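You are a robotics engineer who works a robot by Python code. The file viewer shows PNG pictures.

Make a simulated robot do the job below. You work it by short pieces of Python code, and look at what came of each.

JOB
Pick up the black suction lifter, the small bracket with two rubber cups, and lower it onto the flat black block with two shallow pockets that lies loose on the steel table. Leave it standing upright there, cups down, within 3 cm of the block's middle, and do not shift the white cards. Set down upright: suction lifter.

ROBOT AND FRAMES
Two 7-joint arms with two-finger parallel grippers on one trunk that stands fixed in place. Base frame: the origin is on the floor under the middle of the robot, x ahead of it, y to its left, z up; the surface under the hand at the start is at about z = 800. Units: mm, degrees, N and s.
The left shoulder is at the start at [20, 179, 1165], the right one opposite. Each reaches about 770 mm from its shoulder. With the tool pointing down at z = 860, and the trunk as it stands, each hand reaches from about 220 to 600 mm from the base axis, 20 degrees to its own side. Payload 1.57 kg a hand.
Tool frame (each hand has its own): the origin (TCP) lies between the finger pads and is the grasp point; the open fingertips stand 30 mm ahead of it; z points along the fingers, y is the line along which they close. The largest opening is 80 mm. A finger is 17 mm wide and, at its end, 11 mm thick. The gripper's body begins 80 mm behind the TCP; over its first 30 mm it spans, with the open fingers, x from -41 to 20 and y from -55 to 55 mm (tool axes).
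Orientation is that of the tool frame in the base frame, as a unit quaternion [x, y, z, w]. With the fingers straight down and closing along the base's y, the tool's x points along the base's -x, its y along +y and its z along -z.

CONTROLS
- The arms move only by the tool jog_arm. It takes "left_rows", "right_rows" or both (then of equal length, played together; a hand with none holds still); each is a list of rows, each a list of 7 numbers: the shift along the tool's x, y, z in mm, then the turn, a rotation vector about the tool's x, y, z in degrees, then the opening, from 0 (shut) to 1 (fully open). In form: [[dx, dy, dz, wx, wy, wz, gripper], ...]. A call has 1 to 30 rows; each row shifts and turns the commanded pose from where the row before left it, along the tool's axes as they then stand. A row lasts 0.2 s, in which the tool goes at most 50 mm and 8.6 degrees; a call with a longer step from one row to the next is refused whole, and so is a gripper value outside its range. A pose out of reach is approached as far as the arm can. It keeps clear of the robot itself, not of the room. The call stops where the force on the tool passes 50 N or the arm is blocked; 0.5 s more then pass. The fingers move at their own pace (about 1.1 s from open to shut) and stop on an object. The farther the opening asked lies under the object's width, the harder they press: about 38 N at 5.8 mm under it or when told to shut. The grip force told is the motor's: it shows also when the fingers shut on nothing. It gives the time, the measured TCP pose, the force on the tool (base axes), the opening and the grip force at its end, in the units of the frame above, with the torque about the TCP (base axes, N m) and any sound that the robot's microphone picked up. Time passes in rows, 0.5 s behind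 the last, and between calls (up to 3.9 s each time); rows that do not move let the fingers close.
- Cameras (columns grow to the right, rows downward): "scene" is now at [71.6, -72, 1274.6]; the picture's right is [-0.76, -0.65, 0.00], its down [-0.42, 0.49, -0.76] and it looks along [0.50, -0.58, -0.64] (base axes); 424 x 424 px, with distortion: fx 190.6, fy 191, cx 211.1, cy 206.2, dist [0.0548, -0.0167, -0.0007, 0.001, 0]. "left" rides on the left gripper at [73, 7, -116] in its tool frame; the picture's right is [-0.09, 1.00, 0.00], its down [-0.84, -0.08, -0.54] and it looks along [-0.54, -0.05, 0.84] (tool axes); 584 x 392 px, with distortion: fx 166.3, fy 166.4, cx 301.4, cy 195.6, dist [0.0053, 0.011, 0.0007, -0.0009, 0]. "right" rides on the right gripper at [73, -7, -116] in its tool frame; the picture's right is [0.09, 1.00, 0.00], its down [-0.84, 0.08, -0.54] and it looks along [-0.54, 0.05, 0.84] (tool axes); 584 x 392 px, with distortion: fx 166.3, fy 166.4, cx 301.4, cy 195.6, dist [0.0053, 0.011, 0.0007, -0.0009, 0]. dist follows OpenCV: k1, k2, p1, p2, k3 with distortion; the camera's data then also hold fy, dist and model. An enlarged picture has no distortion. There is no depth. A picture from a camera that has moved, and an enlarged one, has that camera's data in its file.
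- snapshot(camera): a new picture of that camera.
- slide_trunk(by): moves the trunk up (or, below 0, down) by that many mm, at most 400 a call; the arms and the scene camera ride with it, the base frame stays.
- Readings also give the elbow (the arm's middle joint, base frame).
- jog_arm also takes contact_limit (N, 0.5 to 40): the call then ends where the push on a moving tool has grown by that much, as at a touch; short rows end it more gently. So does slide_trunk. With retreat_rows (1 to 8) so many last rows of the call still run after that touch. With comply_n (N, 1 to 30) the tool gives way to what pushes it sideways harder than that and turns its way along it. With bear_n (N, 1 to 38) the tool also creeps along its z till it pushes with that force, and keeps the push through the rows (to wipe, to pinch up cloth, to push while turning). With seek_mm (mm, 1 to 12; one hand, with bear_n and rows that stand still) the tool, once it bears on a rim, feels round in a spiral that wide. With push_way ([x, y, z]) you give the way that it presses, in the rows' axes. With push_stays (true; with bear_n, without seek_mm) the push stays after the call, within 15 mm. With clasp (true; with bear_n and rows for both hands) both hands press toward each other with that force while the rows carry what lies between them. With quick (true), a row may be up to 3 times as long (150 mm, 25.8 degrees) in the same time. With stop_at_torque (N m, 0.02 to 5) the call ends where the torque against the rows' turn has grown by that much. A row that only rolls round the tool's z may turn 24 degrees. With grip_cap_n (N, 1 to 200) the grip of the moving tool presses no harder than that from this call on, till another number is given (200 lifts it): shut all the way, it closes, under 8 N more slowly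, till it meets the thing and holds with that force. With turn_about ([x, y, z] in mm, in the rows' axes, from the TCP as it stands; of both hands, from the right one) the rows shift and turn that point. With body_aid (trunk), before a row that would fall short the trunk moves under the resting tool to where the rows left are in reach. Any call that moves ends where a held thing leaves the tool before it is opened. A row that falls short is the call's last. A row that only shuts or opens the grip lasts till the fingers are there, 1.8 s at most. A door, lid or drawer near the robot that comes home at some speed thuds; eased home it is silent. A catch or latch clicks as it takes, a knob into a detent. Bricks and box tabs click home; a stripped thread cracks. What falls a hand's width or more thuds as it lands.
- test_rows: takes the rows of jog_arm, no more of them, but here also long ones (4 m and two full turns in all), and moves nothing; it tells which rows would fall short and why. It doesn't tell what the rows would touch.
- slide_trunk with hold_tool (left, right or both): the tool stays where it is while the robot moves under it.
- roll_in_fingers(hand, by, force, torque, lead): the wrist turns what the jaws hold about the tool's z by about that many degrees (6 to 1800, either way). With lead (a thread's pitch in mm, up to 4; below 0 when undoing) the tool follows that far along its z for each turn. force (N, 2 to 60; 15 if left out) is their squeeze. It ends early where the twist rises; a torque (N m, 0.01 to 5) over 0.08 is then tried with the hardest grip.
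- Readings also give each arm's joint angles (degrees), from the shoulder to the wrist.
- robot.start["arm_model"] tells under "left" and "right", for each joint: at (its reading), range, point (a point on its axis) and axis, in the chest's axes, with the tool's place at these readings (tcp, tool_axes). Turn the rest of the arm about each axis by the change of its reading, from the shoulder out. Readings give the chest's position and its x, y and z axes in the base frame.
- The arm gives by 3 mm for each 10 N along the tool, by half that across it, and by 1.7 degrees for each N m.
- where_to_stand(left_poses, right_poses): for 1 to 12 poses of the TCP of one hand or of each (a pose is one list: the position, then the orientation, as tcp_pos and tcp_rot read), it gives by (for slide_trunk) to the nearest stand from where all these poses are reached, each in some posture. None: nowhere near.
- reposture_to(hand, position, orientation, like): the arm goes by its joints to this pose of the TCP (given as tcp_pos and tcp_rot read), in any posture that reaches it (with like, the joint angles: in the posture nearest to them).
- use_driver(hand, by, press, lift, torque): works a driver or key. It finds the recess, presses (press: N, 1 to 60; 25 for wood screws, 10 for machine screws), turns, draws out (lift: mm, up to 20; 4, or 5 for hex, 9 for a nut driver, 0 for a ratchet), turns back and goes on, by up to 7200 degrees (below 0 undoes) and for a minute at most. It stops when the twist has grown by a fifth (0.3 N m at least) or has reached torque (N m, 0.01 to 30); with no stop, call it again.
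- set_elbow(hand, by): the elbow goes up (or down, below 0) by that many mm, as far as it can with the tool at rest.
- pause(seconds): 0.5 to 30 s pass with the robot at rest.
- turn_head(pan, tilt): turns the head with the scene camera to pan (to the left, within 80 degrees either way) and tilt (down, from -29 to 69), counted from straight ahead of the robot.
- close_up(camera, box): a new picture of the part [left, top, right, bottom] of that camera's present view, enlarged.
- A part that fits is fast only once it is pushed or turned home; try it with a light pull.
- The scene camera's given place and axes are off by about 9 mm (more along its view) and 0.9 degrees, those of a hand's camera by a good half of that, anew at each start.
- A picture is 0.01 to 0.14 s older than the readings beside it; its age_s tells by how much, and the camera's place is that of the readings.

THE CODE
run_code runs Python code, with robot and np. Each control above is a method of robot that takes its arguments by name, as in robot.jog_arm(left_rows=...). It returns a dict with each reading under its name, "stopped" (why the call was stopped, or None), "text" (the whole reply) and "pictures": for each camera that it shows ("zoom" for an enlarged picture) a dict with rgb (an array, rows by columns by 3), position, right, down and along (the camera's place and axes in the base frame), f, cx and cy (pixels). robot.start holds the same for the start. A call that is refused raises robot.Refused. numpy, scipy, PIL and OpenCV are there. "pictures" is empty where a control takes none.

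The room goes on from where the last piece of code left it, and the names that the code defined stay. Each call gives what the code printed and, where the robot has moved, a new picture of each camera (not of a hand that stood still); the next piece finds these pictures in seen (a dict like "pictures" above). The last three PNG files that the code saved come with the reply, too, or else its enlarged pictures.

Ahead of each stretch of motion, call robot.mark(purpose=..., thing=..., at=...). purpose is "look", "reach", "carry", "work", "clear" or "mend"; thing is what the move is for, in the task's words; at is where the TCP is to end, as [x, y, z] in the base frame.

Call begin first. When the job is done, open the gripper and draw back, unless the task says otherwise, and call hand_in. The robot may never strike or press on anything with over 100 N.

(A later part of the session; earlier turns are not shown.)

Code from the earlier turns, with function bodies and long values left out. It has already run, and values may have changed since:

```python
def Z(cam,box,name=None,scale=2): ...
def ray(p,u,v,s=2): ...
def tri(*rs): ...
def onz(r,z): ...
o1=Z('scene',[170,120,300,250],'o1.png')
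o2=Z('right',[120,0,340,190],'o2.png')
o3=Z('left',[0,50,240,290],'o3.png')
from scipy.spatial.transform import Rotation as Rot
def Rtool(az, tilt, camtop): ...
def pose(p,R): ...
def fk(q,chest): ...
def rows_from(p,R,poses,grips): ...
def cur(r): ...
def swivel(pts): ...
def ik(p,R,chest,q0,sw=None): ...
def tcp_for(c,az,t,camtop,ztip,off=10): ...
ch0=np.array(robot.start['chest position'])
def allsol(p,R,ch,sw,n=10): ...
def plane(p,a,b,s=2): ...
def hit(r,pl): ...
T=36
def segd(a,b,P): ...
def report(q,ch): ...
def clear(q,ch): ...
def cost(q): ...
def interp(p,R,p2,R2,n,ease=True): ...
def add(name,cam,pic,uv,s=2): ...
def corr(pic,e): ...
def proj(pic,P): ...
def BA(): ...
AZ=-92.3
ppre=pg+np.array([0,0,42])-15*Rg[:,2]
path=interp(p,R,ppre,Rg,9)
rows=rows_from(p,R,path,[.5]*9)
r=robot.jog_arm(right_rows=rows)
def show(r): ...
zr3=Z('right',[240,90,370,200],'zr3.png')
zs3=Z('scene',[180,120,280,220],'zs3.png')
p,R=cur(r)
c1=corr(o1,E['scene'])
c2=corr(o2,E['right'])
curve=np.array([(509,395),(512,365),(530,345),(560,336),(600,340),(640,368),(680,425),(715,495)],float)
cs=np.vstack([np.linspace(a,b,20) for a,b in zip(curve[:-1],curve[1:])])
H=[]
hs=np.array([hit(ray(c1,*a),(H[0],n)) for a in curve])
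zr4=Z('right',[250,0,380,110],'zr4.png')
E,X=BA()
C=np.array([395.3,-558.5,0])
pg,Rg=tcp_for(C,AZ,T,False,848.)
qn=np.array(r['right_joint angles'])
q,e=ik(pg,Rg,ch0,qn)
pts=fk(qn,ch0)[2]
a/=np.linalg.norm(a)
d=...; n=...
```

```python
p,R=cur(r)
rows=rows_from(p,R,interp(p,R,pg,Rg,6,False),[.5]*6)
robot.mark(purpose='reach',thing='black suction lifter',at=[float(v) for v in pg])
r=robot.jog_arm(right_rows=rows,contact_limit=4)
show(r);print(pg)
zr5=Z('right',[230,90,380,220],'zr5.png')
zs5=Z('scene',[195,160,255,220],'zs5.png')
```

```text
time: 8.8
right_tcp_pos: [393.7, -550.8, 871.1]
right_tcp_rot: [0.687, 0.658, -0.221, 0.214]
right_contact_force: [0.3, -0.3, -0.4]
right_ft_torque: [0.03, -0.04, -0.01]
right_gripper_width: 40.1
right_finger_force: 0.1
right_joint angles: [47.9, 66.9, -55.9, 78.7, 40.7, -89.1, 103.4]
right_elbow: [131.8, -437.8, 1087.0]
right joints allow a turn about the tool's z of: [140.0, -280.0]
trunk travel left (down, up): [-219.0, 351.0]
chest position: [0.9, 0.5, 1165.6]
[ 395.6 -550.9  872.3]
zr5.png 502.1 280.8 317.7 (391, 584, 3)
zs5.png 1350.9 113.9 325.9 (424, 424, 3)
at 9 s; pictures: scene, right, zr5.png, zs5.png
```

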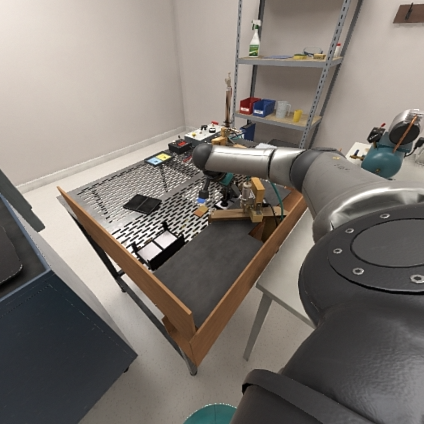

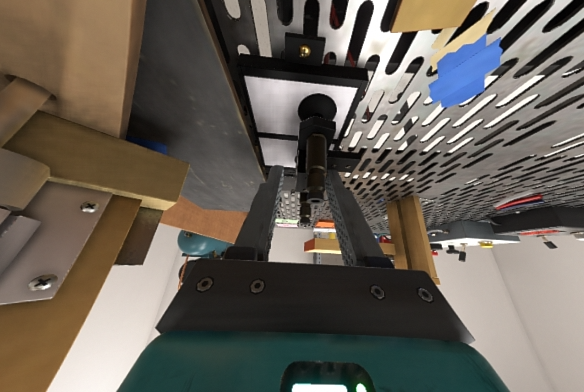

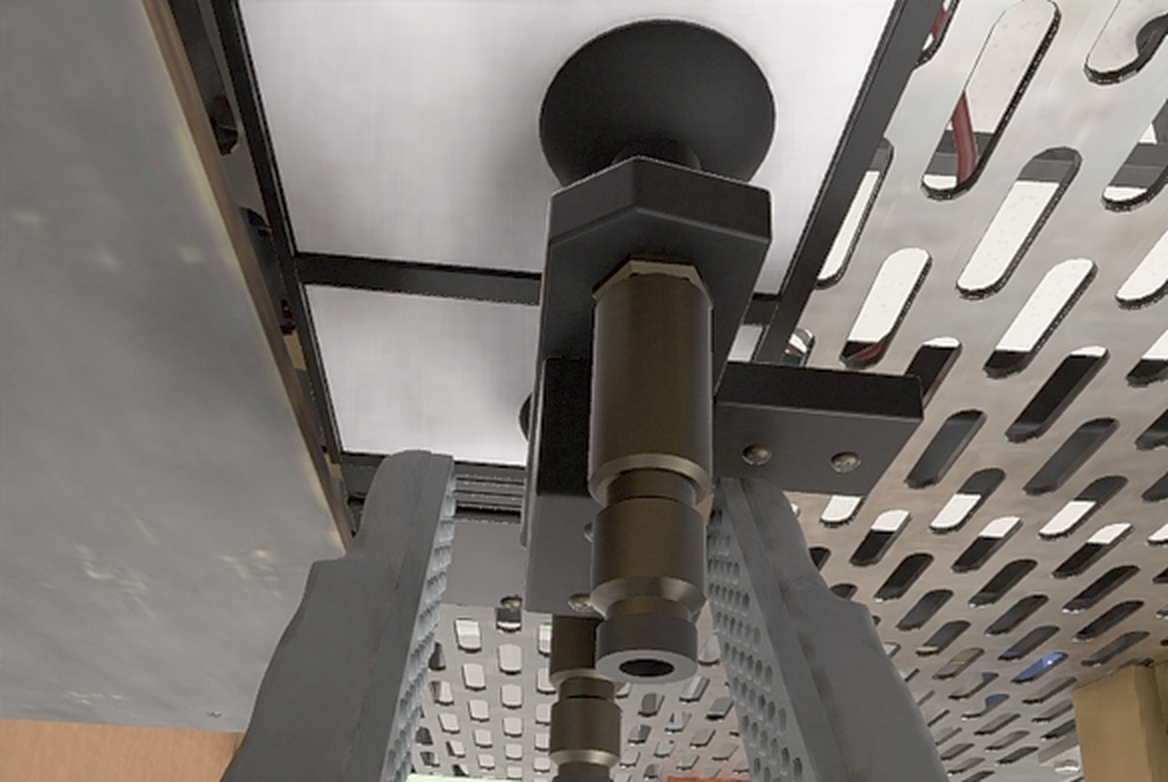

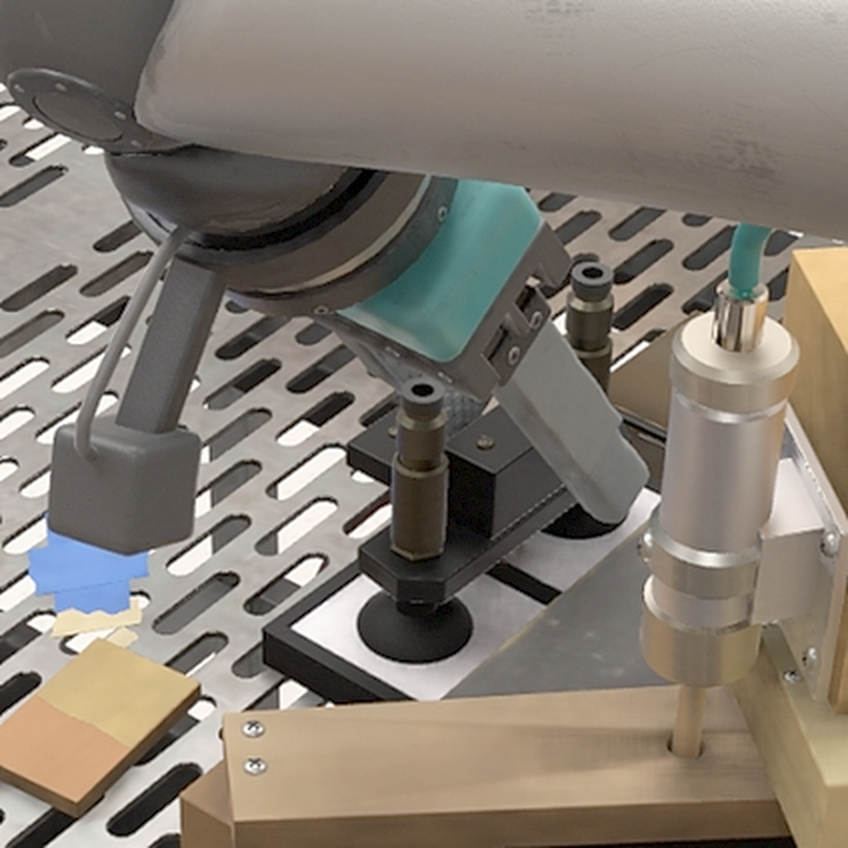

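```python
for k,q in {'stem+':(646,667),'c--':(526,610),'c-+':(535,494),'tab1':(757,455),'tab2':(845,462),'blockbase-+':(546,358),'tabend+':(922,421),'scr-':(581,602)}.items():add(k,'right',zr5,q)
E,X=BA();print(E)
p,R=cur(r)
for k in ('c--','c-+','c+-','c++','blockbase-+','scr+','scr-','stem+','stem-','tab1','card'):print(k,X[k],R.T@(X[k]-p))
pc=corr(zr5,E['right']);print([R.T@(hit(ray(pc,*q),(p+30*R[:,2],R[:,2]))-p) for q in ((453,456),(720,479))])
print([X[k] for k in ('n-','n+','f+','f-','mid-','mid+')])
```

```text
rms 0.49615809777282655
{'right': array([-0.1,  4. ,  0.4,  0.3, -0.1, -0.2]), 'scene': array([-3.5, -2.2,  4.8, -0.2, -0.1,  0.7]), 'left': array([ 4.5,  5.1, -0.3,  0.1,  0.2, -0.1])}
c-- [ 386.5 -578.5  860.5] [-16.5  -6.   25. ]
c-+ [ 387.9 -538.3  861.4] [15.6 -6.3  0.7]
c+- [ 404.  -578.9  860.7] [-16.3  11.5  24.6]
c++ [ 406.5 -540.8  857.6] [16.4 12.3  4.8]
blockbase-+ [ 387.8 -538.4  840.2] [27.9 -6.5 18. ]
scr+ [ 396.4 -546.4  862.5] [8.7 2.5 4.4]
scr- [ 395.6 -570.8  861.8] [-10.7   2.7  19.2]
stem+ [ 400.9 -524.1  889.1] [ 11.3   6.1 -30.4]
stem- [ 398.  -593.7  888.9] [-45.1   6.2  10.6]
tab1 [ 421.1 -559.7  839.7] [12.1 27.7 30.1]
card [ 425.8 -503.3  812.2] [74.1 29.9 19.3]
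[array([  7.3, -19.3,  30. ]), array([ 7.5, 22.7, 30. ])]
[array([ 611.9, -394.9,  807.7]), array([ 584. , -315.5,  806.8]), array([ 693.2, -277.1,  805.6]), array([ 720.9, -356.5,  806.3]), array([ 664.8, -373.7,  807.6]), array([ 638.8, -299.1,  806.9])]
at 9 s; pictures: none, as the robot has not moved
```

```python
robot.mark(purpose='reach',thing='black suction lifter',at=[float(v) for v in p+1.3*R[:,1]])
r=robot.jog_arm(right_rows=[[0,1.3,0,0,0,0,.36],[0,0,0,0,0,0,0],[0,0,0,0,0,0,0]],grip_cap_n=28)
show(r);rg=r
zr6=Z('right',[230,90,380,220],'zr6.png')
zs6=Z('scene',[195,160,255,220],'zs6.png')
```

```text
time: 10.5
right_tcp_pos: [394.2, -550.6, 870.4]
right_tcp_rot: [0.687, 0.658, -0.221, 0.215]
right_contact_force: [-0.3, -0.4, 0.3]
right_mean force: [-0.12, -0.06, -0.29]
right_ft_torque: [0.0, 0.0, 0.03]
right_gripper_width: 18.0
right_finger_force: 22.3
right_joint angles: [48.1, 66.6, -55.9, 78.3, 40.6, -89.2, 103.1]
right_elbow: [130.5, -435.5, 1088.3]
right joints allow a turn about the tool's z of: [140.0, -280.0]
trunk travel left (down, up): [-219.0, 351.0]
chest position: [0.9, 0.5, 1165.6]
zr6.png 502.1 280.8 317.7 (391, 584, 3)
zs6.png 1350.9 113.9 325.9 (424, 424, 3)
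at 11 s; pictures: scene, right, zr6.png, zs6.png
```

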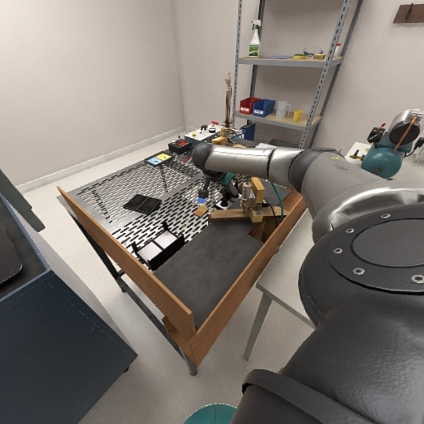

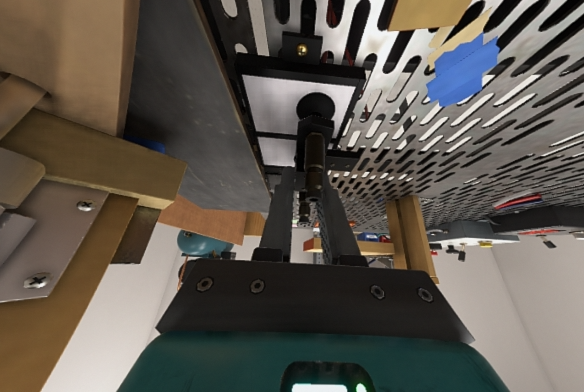

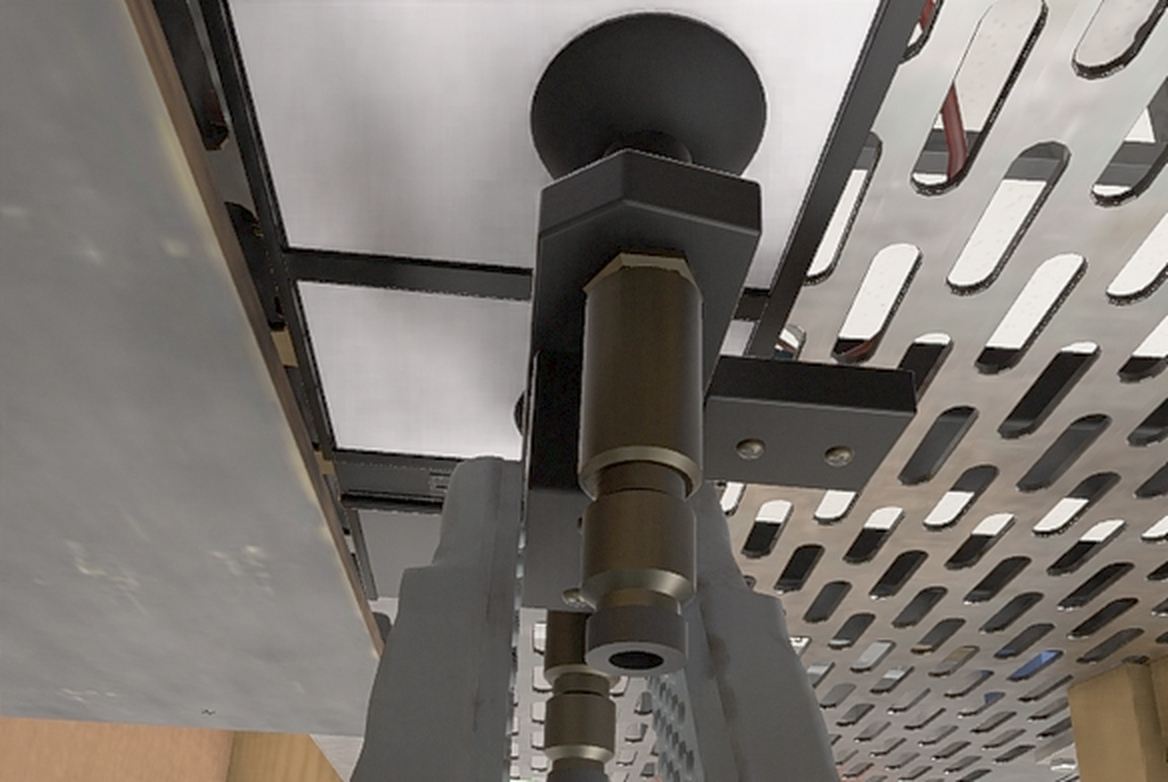

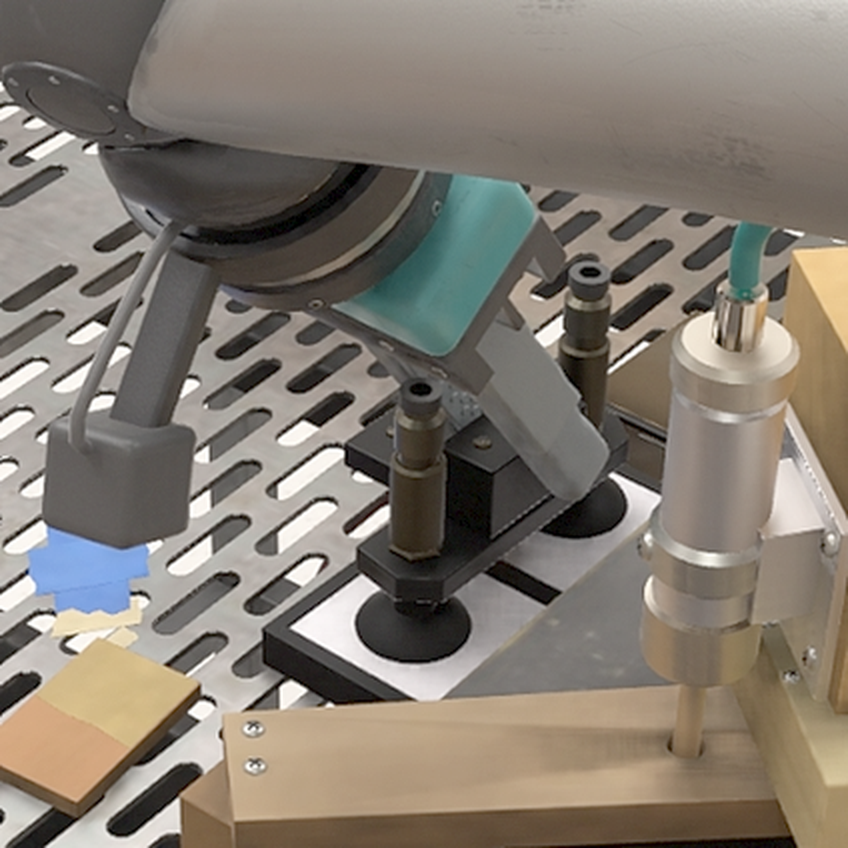

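```python
p,R=cur(r)
cupmid=np.r_[((X['stem+']+X['stem-'])/2)[:2]+[0.3,0],X['card'][2]]
cupT=R.T@(cupmid-p)
Bc=(X['n-']+X['n+']+X['f+']+X['f-'])/4;ax=X['f+']+X['f-']-X['n+']-X['n-'];baz=np.degrees(np.arctan2(ax[1],ax[0]))
la=X['stem-']-X['stem+'];laz=np.degrees(np.arctan2(la[1],la[0]))
Rp=Rot.from_euler('z',baz-laz,degrees=True).as_matrix()@R
pp=np.r_[Bc[:2],805]-Rp@cupT
print(Bc,baz,laz,cupT,pp,np.linalg.norm((pp-210*Rp[:,2]-[20.9,-178.7,0])[:2]))
robot.mark(purpose='carry',thing='black suction lifter',at=[float(v) for v in pp])
r=robot.jog_arm(right_rows=rows_from(p,R,[(p+[0,0,z],R) for z in (3,9,19,32,46,56)],[0]*6))
show(r)
zr7=Z('right',[230,90,380,220],'zr7.png')
zs7=Z('scene',[195,160,255,220],'zs7.png')
```

```text
[ 652.5 -336.   806.6] 19.367546080125948 -92.39988977433148 [27.6  5.6 51.9] [ 646.8 -344.3  863.2] 550.4703453775139
time: 12.1
right_tcp_pos: [395.3, -551.2, 925.2]
right_tcp_rot: [0.687, 0.659, -0.22, 0.214]
right_contact_force: [-0.5, -0.4, -0.8]
right_ft_torque: [0.02, 0.0, 0.0]
right_gripper_width: 18.0
right_finger_force: 23.2
right_joint angles: [52.6, 69.1, -53.0, 82.4, 42.1, -96.4, 99.6]
right_elbow: [131.3, -445.5, 1103.1]
right joints allow a turn about the tool's z of: [140.0, -280.0]
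trunk travel left (down, up): [-219.0, 351.0]
chest position: [0.9, 0.5, 1165.7]
zr7.png 502.1 280.8 317.7 (391, 584, 3)
zs7.png 1350.9 113.9 325.9 (424, 424, 3)
at 12 s; pictures: scene, right, zr7.png, zs7.png
```

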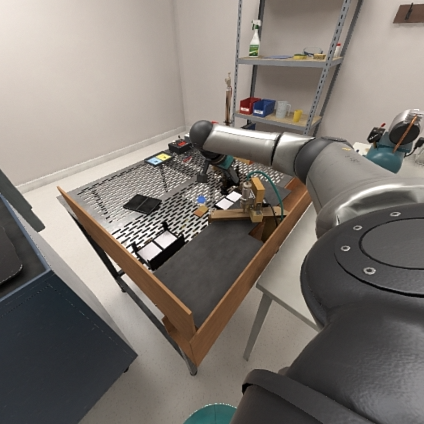

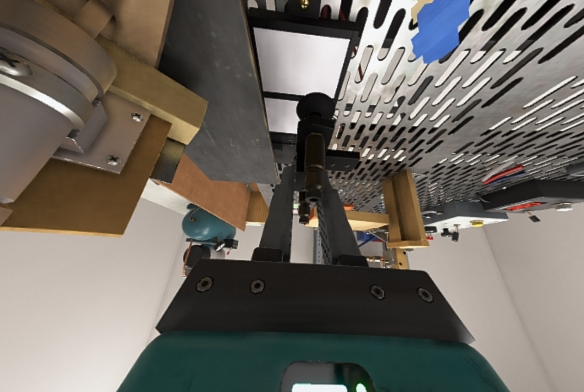

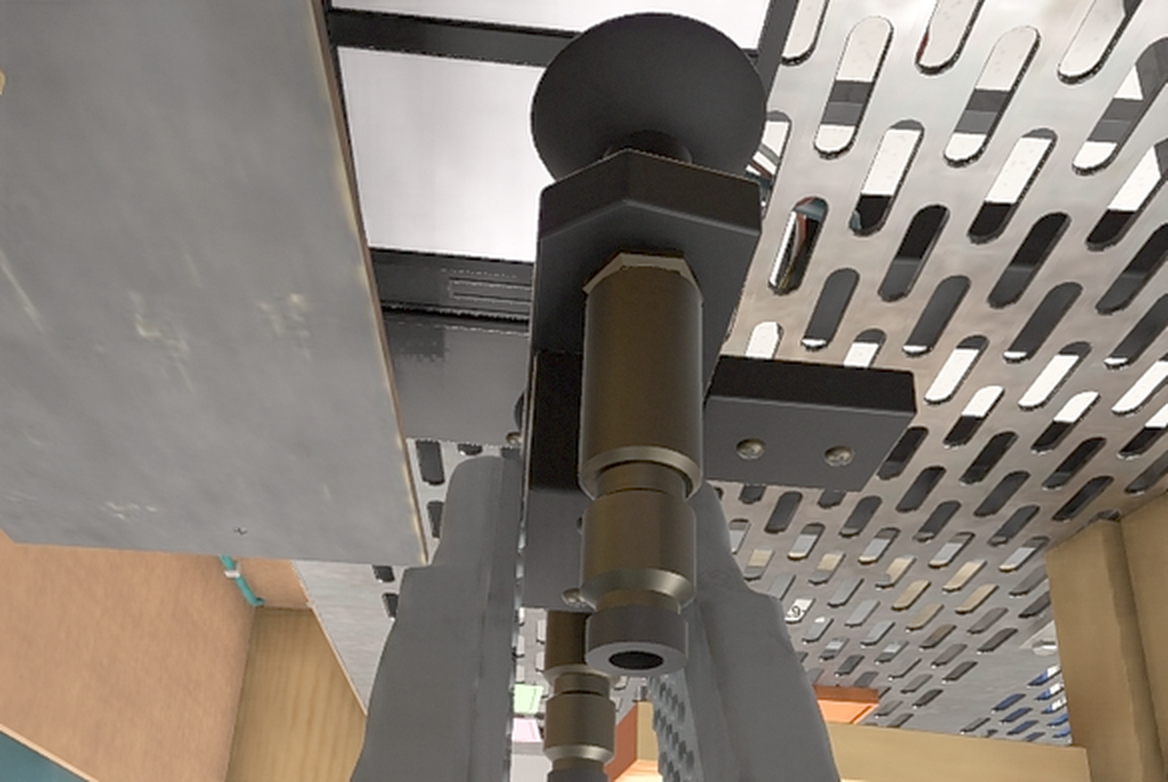

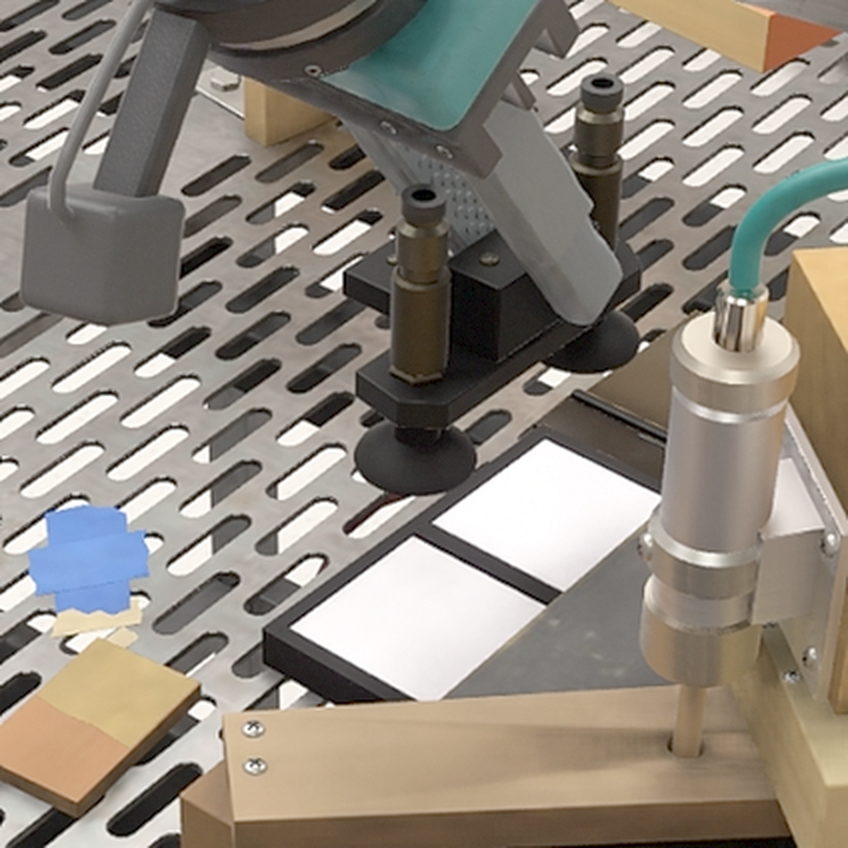

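```python
pl=plane(o3,(620,0),(887,712));s0=robot.start['pictures']['scene']
print('side board top',hit(ray(s0,58,187,1),pl),hit(ray(s0,190,314,1),pl))
p,R=cur(r)
h=np.array([np.cos(np.radians(baz)),np.sin(np.radians(baz)),0])
pp=np.r_[Bc[:2],805]-Rp@cupT-1.5*h
path=interp(p,R,pp+[0,0,132],Rp,18)
rows=rows_from(p,R,path,[0]*18);A=np.array(rows);print(np.linalg.norm(A[:,:3],axis=1).max(),np.linalg.norm(A[:,3:6],axis=1).max())
print(robot.test_rows(right_rows=rows_from(p,R,path+[(pp+[0,0,105],Rp)],[0]*19))['text'])
q=np.array(r['right_joint angles'])
for a,B in path[1::2]:
    q,e=ik(a,B,ch0,q);pts=fk(q,ch0)[2];print(a,q,pts[3],round(segd(pts[4],pts[5],hs)))
for sw in (70,90,110,130,150):
    q2,e=ik(pp,Rp,ch0-[0,0,110],q,sw);pts=fk(q2,ch0-[0,0,110])[2];print(sw,q2,round(e,1),pts[3],round(segd(pts[4],pts[5],hs)),round(segd(pts[1],pts[3],hs)))
l1=Z('left',[230,60,584,300],'l1.png')
```

```text
side board top [ 626.5 -130.2  995.6] [ 161.7 -133.6  997.3]
22.984162363158667 7.737065021809505
every row is in reach
[ 413.5 -536.2  930.3] [ 53.2  69.  -53.3  85.   41.9 -93.8  94.7] [ 131.6 -442.5 1103.9] 95
[ 438.9 -515.2  937.4] [ 54.4  68.4 -53.7  87.6  41.8 -90.2  87.2] [ 135.1 -441.1 1104.4] 101
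[ 469.4 -490.   945.9] [ 56.   67.2 -54.   89.   42.7 -85.1  76.9] [ 141.2 -438.4 1104.6] 107
[ 503.  -462.3  955.4] [ 58.1  65.3 -54.1  88.   45.3 -78.9  63.7] [ 150.9 -433.7 1104.4] 110
[ 537.7 -433.7  965.1] [ 60.9  62.1 -53.9  83.9  50.1 -72.8  47.5] [ 165.7 -425.4 1104. ] 112
[ 571.3 -405.9  974.5] [ 64.1  57.4 -53.4  76.6  56.9 -68.3  28.7] [ 186.6 -411.9 1104.1] 117
[ 601.9 -380.7  983. ] [ 68.   51.2 -52.4  65.9  64.2 -66.5   8.6] [ 212.7 -391.7 1106.8] 128
[ 627.2 -359.8  990.1] [ 72.8  44.1 -51.8  52.4  70.4 -66.8 -10.5] [ 240.8 -365.3 1115.8] 149
[ 645.4 -344.8  995.2] [ 78.   36.4 -50.6  36.7  74.  -68.1 -27.1] [ 266.5 -334.1 1131.7] 178
70 [  94.7   38.5 -112.7   36.3  126.7  -49.4  -31.6] 0.0 [ 265.2 -339.5 1064.5] 132 150
90 [ 87.1  39.6 -88.9  36.3 105.5 -55.2 -28. ] 0.0 [ 263.1 -342.6 1044. ] 121 141
110 [ 79.7  38.3 -65.1  36.3  86.2 -61.6 -27.3] 0.0 [ 263.7 -338.9 1023.4] 119 140
130 [ 73.7  34.7 -42.4  36.3  67.9 -67.9 -28.9] 0.0 [ 267.  -329.  1005.4] 127 148
150 [ 70.   29.7 -21.3  36.3  50.1 -73.4 -32.4] 0.0 [ 272.5 -313.9  991.9] 143 162
l1.png 274.2 134.4 220.9 (391, 584, 3)
at 12 s; pictures: scene, l1.png
```

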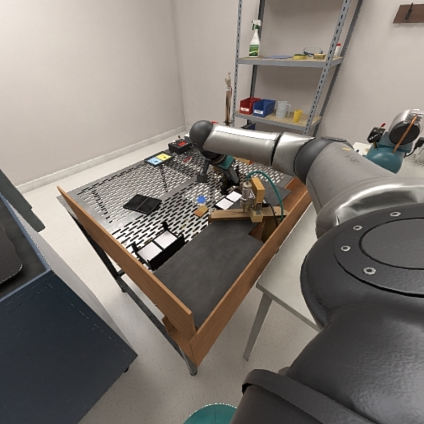

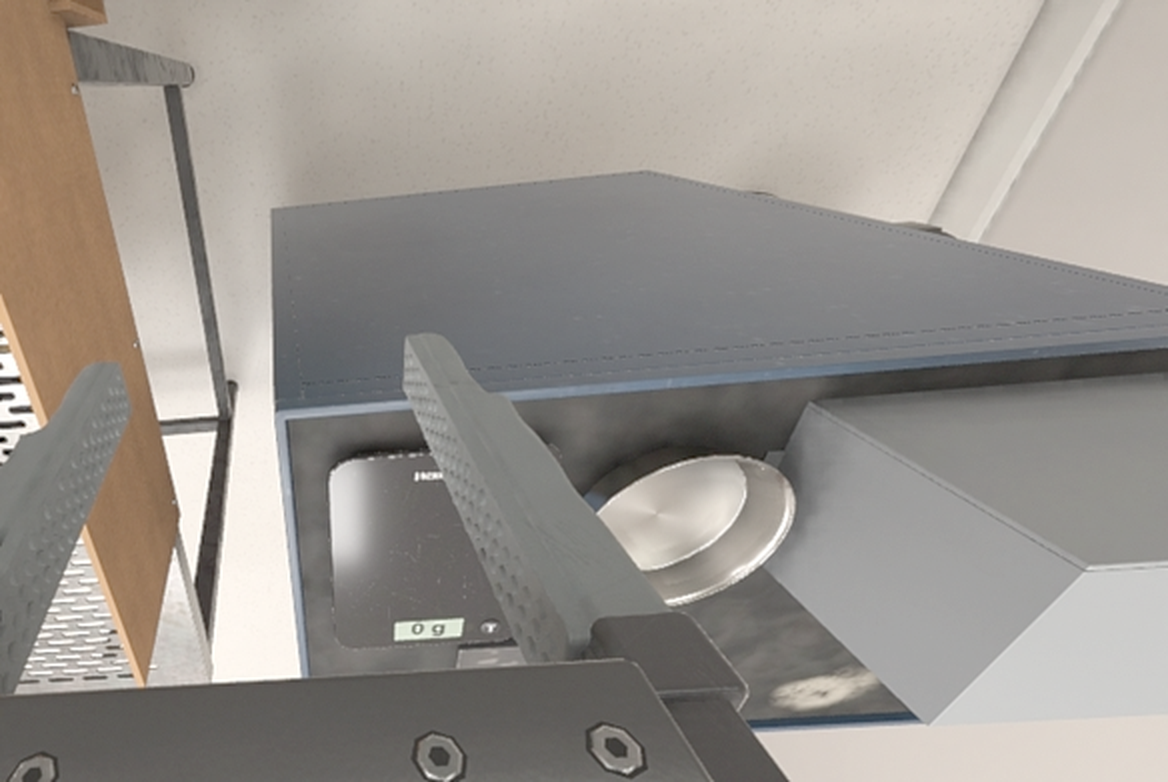

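```python
w1=Z('scene',[150,270,260,380],'w1.png')
w2=Z('left',[140,0,300,105],'w2.png')
w3=Z('scene',[180,130,400,350],'w3.png')
```

```text
w1.png 741.8 235.5 -238.0 (424, 424, 3)
w2.png 620.6 588.3 717.3 (391, 584, 3)
w3.png 375.2 63.6 148.1 (424, 424, 3)
at 12 s; pictures: w1.png, w2.png, w3.png
```

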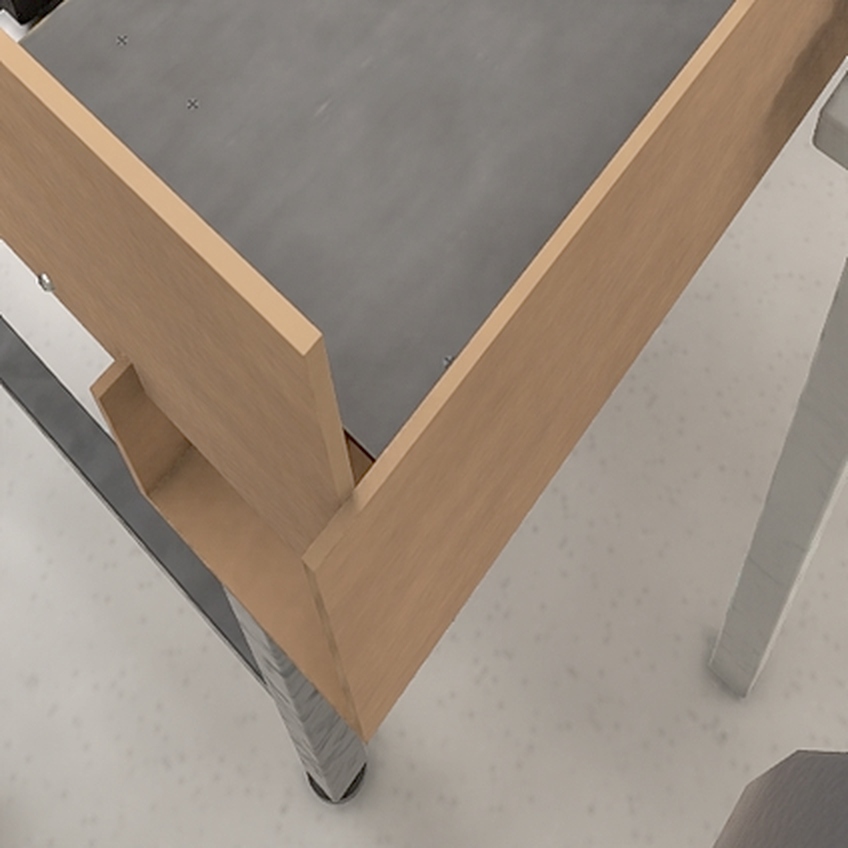

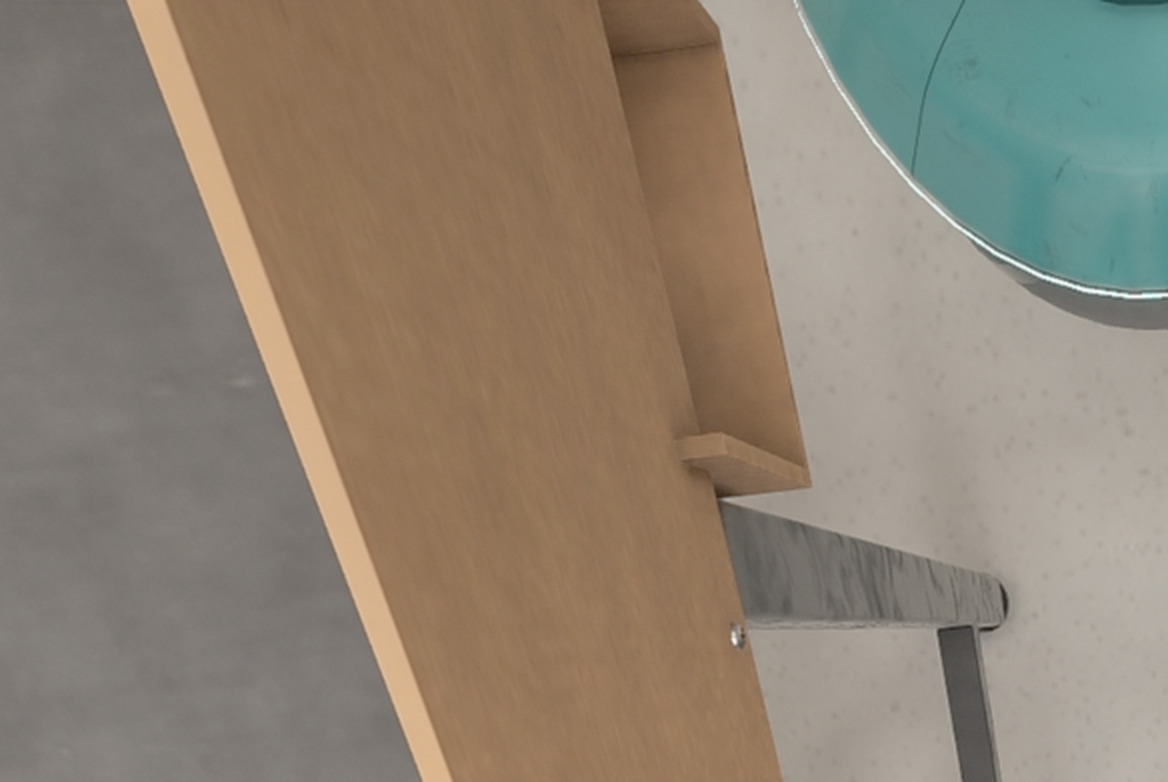

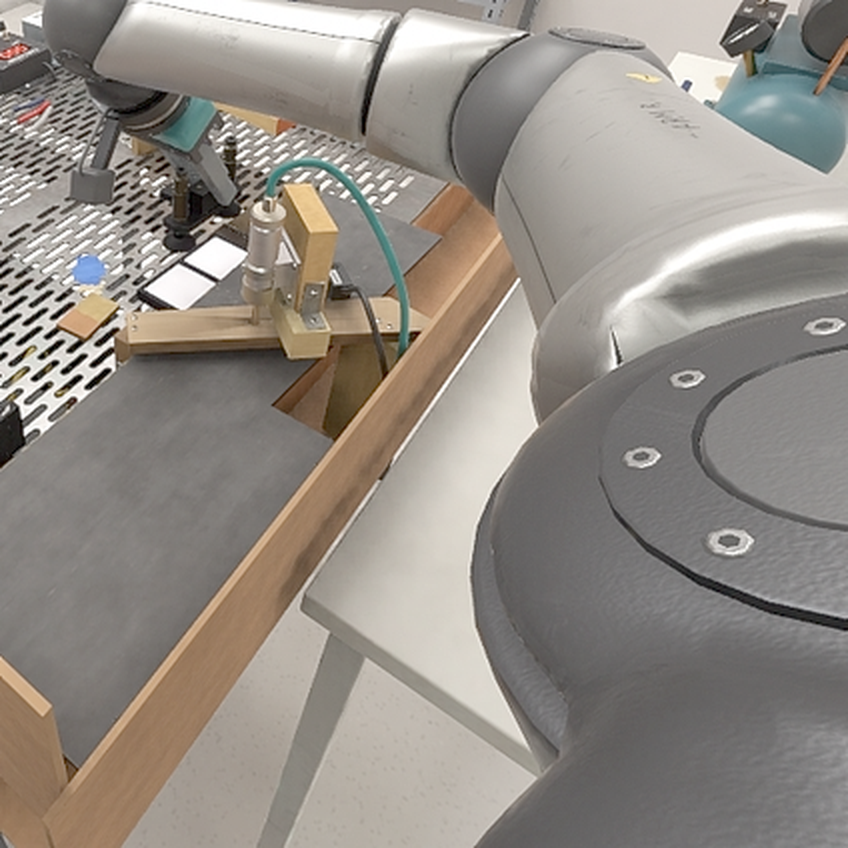

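```python
a=corr(w1,E['scene']);b=corr(w2,E['left'])
scr=tri(ray(a,45,282),ray(b,738,636));print('screw',scr)
led=tri(ray(a,92,389),ray(b,726,452));print('ledge',led)
bot=tri(ray(a,146,497),ray(b,811,486));print('bottom',bot)
Y=lambda y:(np.array([0,y,0.]),np.array([0,1.,0]))
print('side top corner',hit(ray(a,306,354),Y(scr[0][1]-2)),'rear top at side',hit(ray(a,340,510),Y(scr[0][1]-2)),'rear top end',hit(ray(a,304,557),Y(led[0][1])))
print('side top by left',hit(ray(b,300,350),Y(scr[0][1]-2)))
print('cabinet corner',tri(ray(s0,137,354,1),ray(l1,272,209)),tri(ray(s0,52,272,1),ray(l1,276,412)))
```

```text
screw (array([ 319.1, -139.6,  782.1]), [1.2, 1.2])
ledge (array([ 278.3, -128.2,  792.1]), [1.2, 1.2])
bottom (array([ 277.7, -129.1,  695.2]), [1.1, 1.1])
side top corner [ 183.8 -141.6  950.2] rear top at side [ 183.2 -141.6  856.1] rear top end [ 181.4 -128.2  862.6]
side top by left [ 282.9 -141.6  969.2]
cabinet corner (array([516.1, -34.9, 117.1]), [5.1, 5.1]) (array([527.7, -25.7, 855.3]), [5.8, 5.8])
at 12 s; pictures: none, as the robot has not moved
```

```python
robot.mark(purpose='carry',thing='black suction lifter',at=[float(v) for v in pp])
r=robot.jog_arm(right_rows=rows);show(r);print(pp+[0,0,132])
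zr8=Z('right',[220,20,390,170],'zr8.png')
```

```text
time: 16.2
right_tcp_pos: [644.7, -344.0, 993.1]
right_tcp_rot: [-0.16, 0.938, 0.051, 0.304]
right_contact_force: [0.4, 0.0, -1.1]
right_ft_torque: [0.02, -0.01, 0.01]
right_gripper_width: 18.0
right_finger_force: 22.3
right_joint angles: [77.8, 36.6, -50.9, 37.5, 73.7, -67.7, -26.4]
right_elbow: [265.4, -333.5, 1132.7]
right joints allow a turn about the tool's z of: [200.0, -140.0]
trunk travel left (down, up): [-219.0, 351.0]
chest position: [1.0, 0.4, 1165.3]
[ 645.4 -344.8  995.2]
zr8.png 442.5 282.0 459.4 (391, 584, 3)
at 16 s; pictures: scene, right, zr8.png
```

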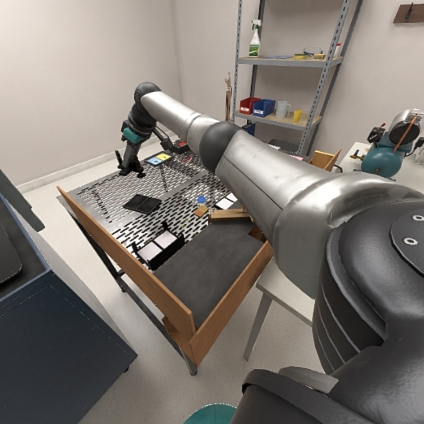

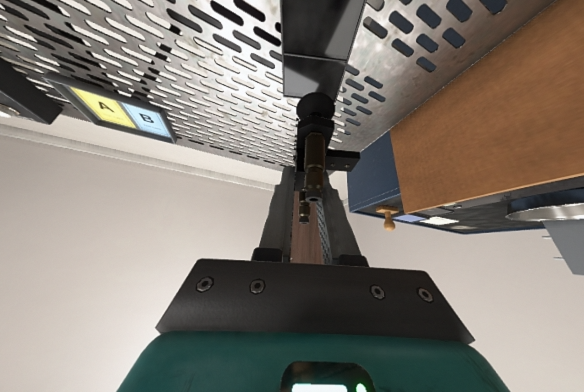

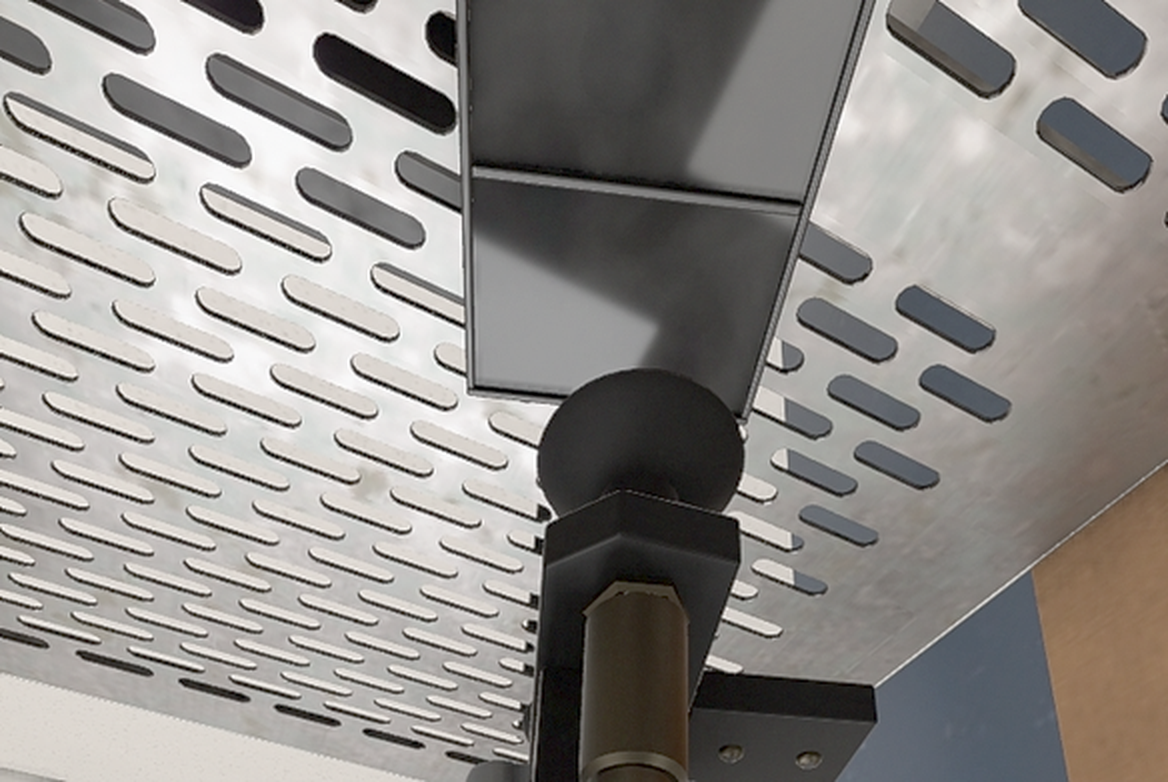

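```python
for k,q in {'f-':(467,396),'f+':(747,423),'mid-':(472,174),'mid+':(801,211)}.items():add(k,'right',zr8,q)
E,X=BA();print([X[k] for k in ('n-','n+','f+','f-','mid-','mid+')])
assert abs(X['mid-'][2]-807)<6
robot.mark(purpose='carry',thing='black suction lifter',at=[float(v) for v in pp])
r=robot.slide_trunk(by=-105);print(r['text'])
zr9=Z('right',[220,40,400,180],'zr9.png')
zs9=Z('scene',[100,140,170,210],'zs9.png')
```

```text
rms 0.5328847122229206
[array([ 609.8, -394.6,  807.7]), array([ 581.8, -315.6,  807. ]), array([ 689.5, -277.4,  806.3]), array([ 718.7, -356.4,  806.2]), array([ 662.1, -373.4,  807.8]), array([ 635.2, -299.3,  807.9])]
time: 18.2
left_tcp_pos: [400.6, -24.4, 992.4]
left_tcp_rot: [0.0, 1.0, 0.0, -0.001]
left_contact_force: [0.2, 0.4, -1.2]
left_ft_torque: [0.0, 0.0, -0.02]
left_gripper_width: 80.1
left_finger_force: 0.0
left_joint angles: [105.6, 13.4, -83.3, 84.2, -75.7, 101.5, -106.8]
left_elbow: [299.4, 218.6, 1140.4]
right_tcp_pos: [645.4, -344.6, 889.1]
right_tcp_rot: [-0.159, 0.938, 0.05, 0.303]
right_contact_force: [0.4, -0.5, -0.4]
right_ft_torque: [-0.01, -0.01, 0.0]
right_gripper_width: 18.0
right_finger_force: 22.9
right_joint angles: [78.4, 36.4, -52.4, 36.5, 75.0, -67.4, -26.8]
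right_elbow: [265.1, -333.2, 1029.6]
trunk travel left (down, up): [-114.0, 456.0]
chest position: [-0.2, -0.4, 1061.6]
chest axes: [[1.0, 0.0, -0.0001], [0.0, 1.0, 0.0], [0.0001, 0.0, 1.0]]
head pan, tilt: [-49.4, 40.1]
zr9.png 470.8 267.4 435.6 (391, 584, 3)
zs9.png 1167.3 672.1 400.8 (424, 424, 3)
at 18 s; pictures: scene, right, left, zr9.png, zs9.png
```

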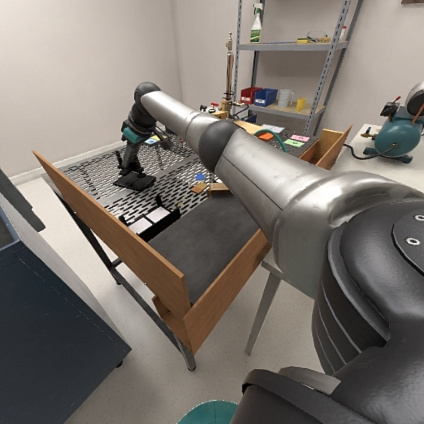

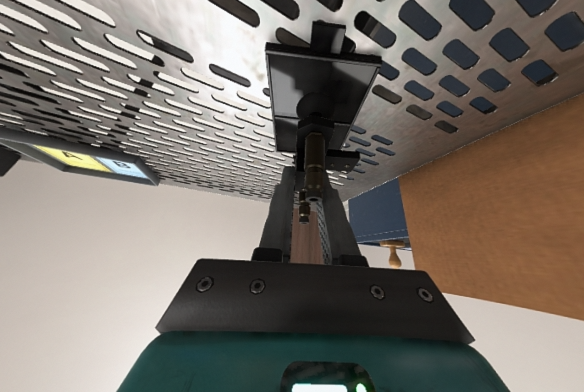

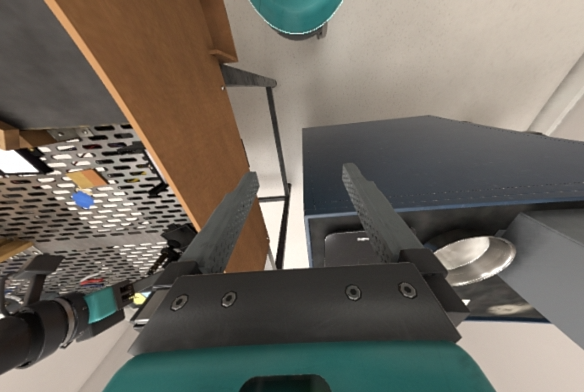

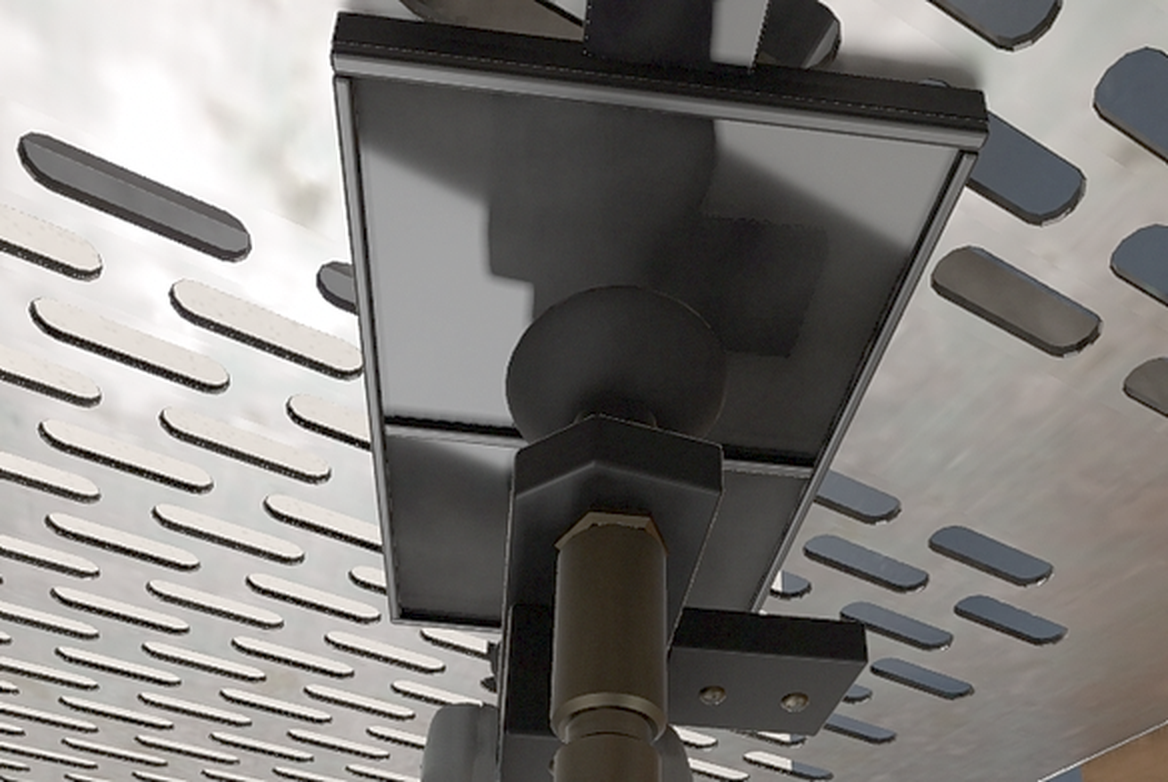

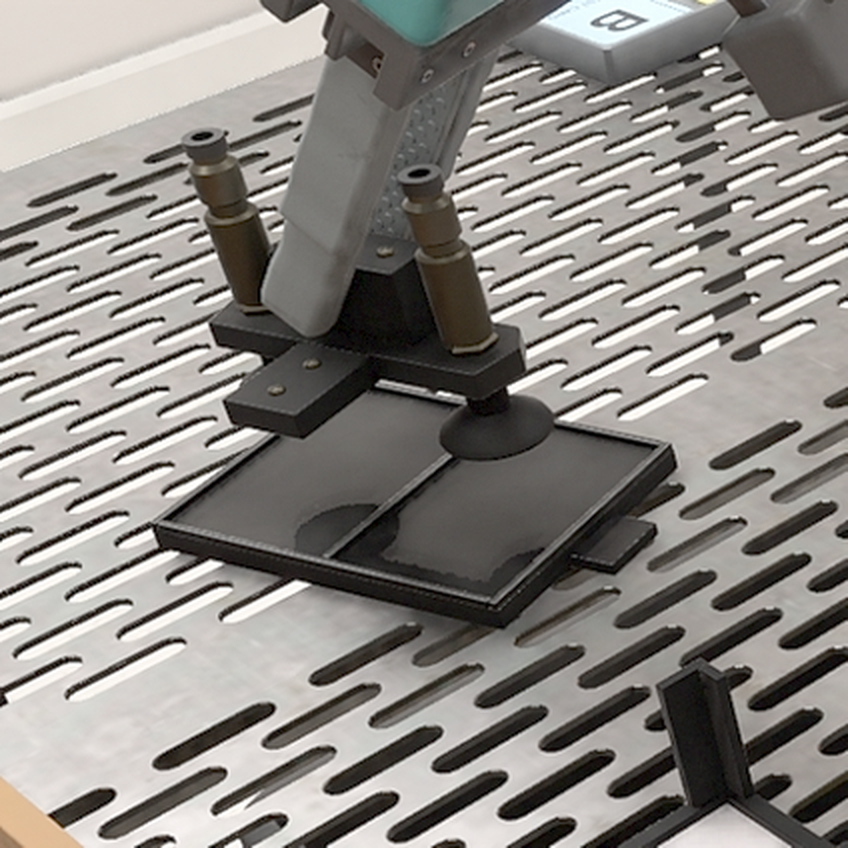

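```python
for k,q in {'n-':(333,66),'n+':(985,141),'f-':(391,624),'mid-':(385,429),'mid+':(813,473)}.items():add(k,'right',zr9,q)
for k,q in {'n-':(671,443),'n+':(498,607),'f+':(151,522),'mid+':(329,556)}.items():add(k,'scene',zs9,q)
for k,a,b in (('Htab1',(712,695),(312,364)),('Htab2',(795,702),(277,390)),('Htabend',(867,664),(299,418))):add(k,'right',zr9,a);add(k,'scene',zs9,b)
E,X=BA();print([X[k] for k in ('n-','n+','f+','f-','mid-','mid+')])
p,R=cur(r);pgm,Rgm=cur(rg)
print('tab check',X['Htab1'],p+R@Rgm.T@(X['tab1']-pgm))
Bc=(X['n-']+X['n+']+X['f+']+X['f-'])/4;ax=X['f+']+X['f-']-X['n+']-X['n-'];ax[2]=0;h=ax/np.linalg.norm(ax);s=np.cross([0,0,1],h)
cm=p+R@cupT;print(Bc,np.degrees(np.arctan2(h[1],h[0])),np.linalg.norm(ax)/2,cm,(cm-Bc)@h,(cm-Bc)@s)
pc=corr(zr9,E['right']);print('near rim inner',(onz(ray(pc,660,113),807)-Bc)@h,'cup near edge',(onz(ray(pc,622,285),cm[2])-Bc)@h,'divider',(onz(ray(pc,500,440),807)-Bc)@h)
print('up',np.degrees((R@Rgm.T@[0,0,1])[:2]))
```

```text
rms 0.7204123104586736
[array([ 610.6, -395.2,  808.5]), array([ 582.6, -316.1,  807.6]), array([ 689.2, -278.5,  808.1]), array([ 717.1, -357.3,  809.2]), array([ 662. , -374.1,  809.3]), array([ 635.7, -300.4,  809. ])]
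tab check [ 645.5 -316.6  856.5] [ 644.1 -316.5  857.7]
[ 649.8 -336.8  808.4] 19.525008888136803 113.03086763066749 [ 651.1 -336.8  830.8] 1.155659176502352 -0.46702885337412975
near rim inner -54.83569020486477 cup near edge -48.35429697475613 divider 0.9975119781785741
up [-0.   0.4]
at 18 s; pictures: none, as the robot has not moved
```

```python
dz=[5,10,15,19]+list(np.arange(20.5,31,1.2))
path=[(p-0.8*h*min(1,z/15)-[0,0,z],R) for z in dz]
rows=rows_from(p,R,path,[0]*30);print(robot.test_rows(right_rows=rows)['text'])
robot.mark(purpose='carry',thing='black suction lifter',at=[float(v) for v in p-0.8*h-[0,0,25]])
r=robot.jog_arm(right_rows=rows,contact_limit=2.5);show(r);print(r['stopped'])
zr10=Z('right',[220,60,400,200],'zr10.png')
zs10=Z('scene',[105,148,160,203],'zs10.png')
```

```text
every row is in reach
time: 20.7
right_tcp_pos: [643.7, -345.4, 866.0]
right_tcp_rot: [-0.159, 0.938, 0.051, 0.303]
right_contact_force: [1.0, 0.8, 0.2]
right_ft_torque: [0.04, -0.06, 0.0]
right_gripper_width: 18.0
right_finger_force: 22.7
right_joint angles: [75.5, 36.4, -51.7, 36.5, 75.1, -64.9, -27.7]
right_elbow: [268.1, -335.4, 1017.4]
right joints allow a turn about the tool's z of: [200.0, -140.0]
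trunk travel left (down, up): [-115.0, 455.0]
chest position: [-0.3, -0.4, 1061.5]
stopped in row 10 (right hand): the force on the tool changed by as much as was asked; the commanded pose now lies on the row's line, as far along as the tool got
stopped in row 10 (right hand): the force on the tool changed by as much as was asked; the commanded pose now lies on the row's line, as far along as the tool got
zr10.png 468.2 267.5 379.0 (391, 584, 3)
zs10.png 1484.6 817.2 448.3 (424, 424, 3)
at 21 s; pictures: scene, right, zr10.png, zs10.png
```

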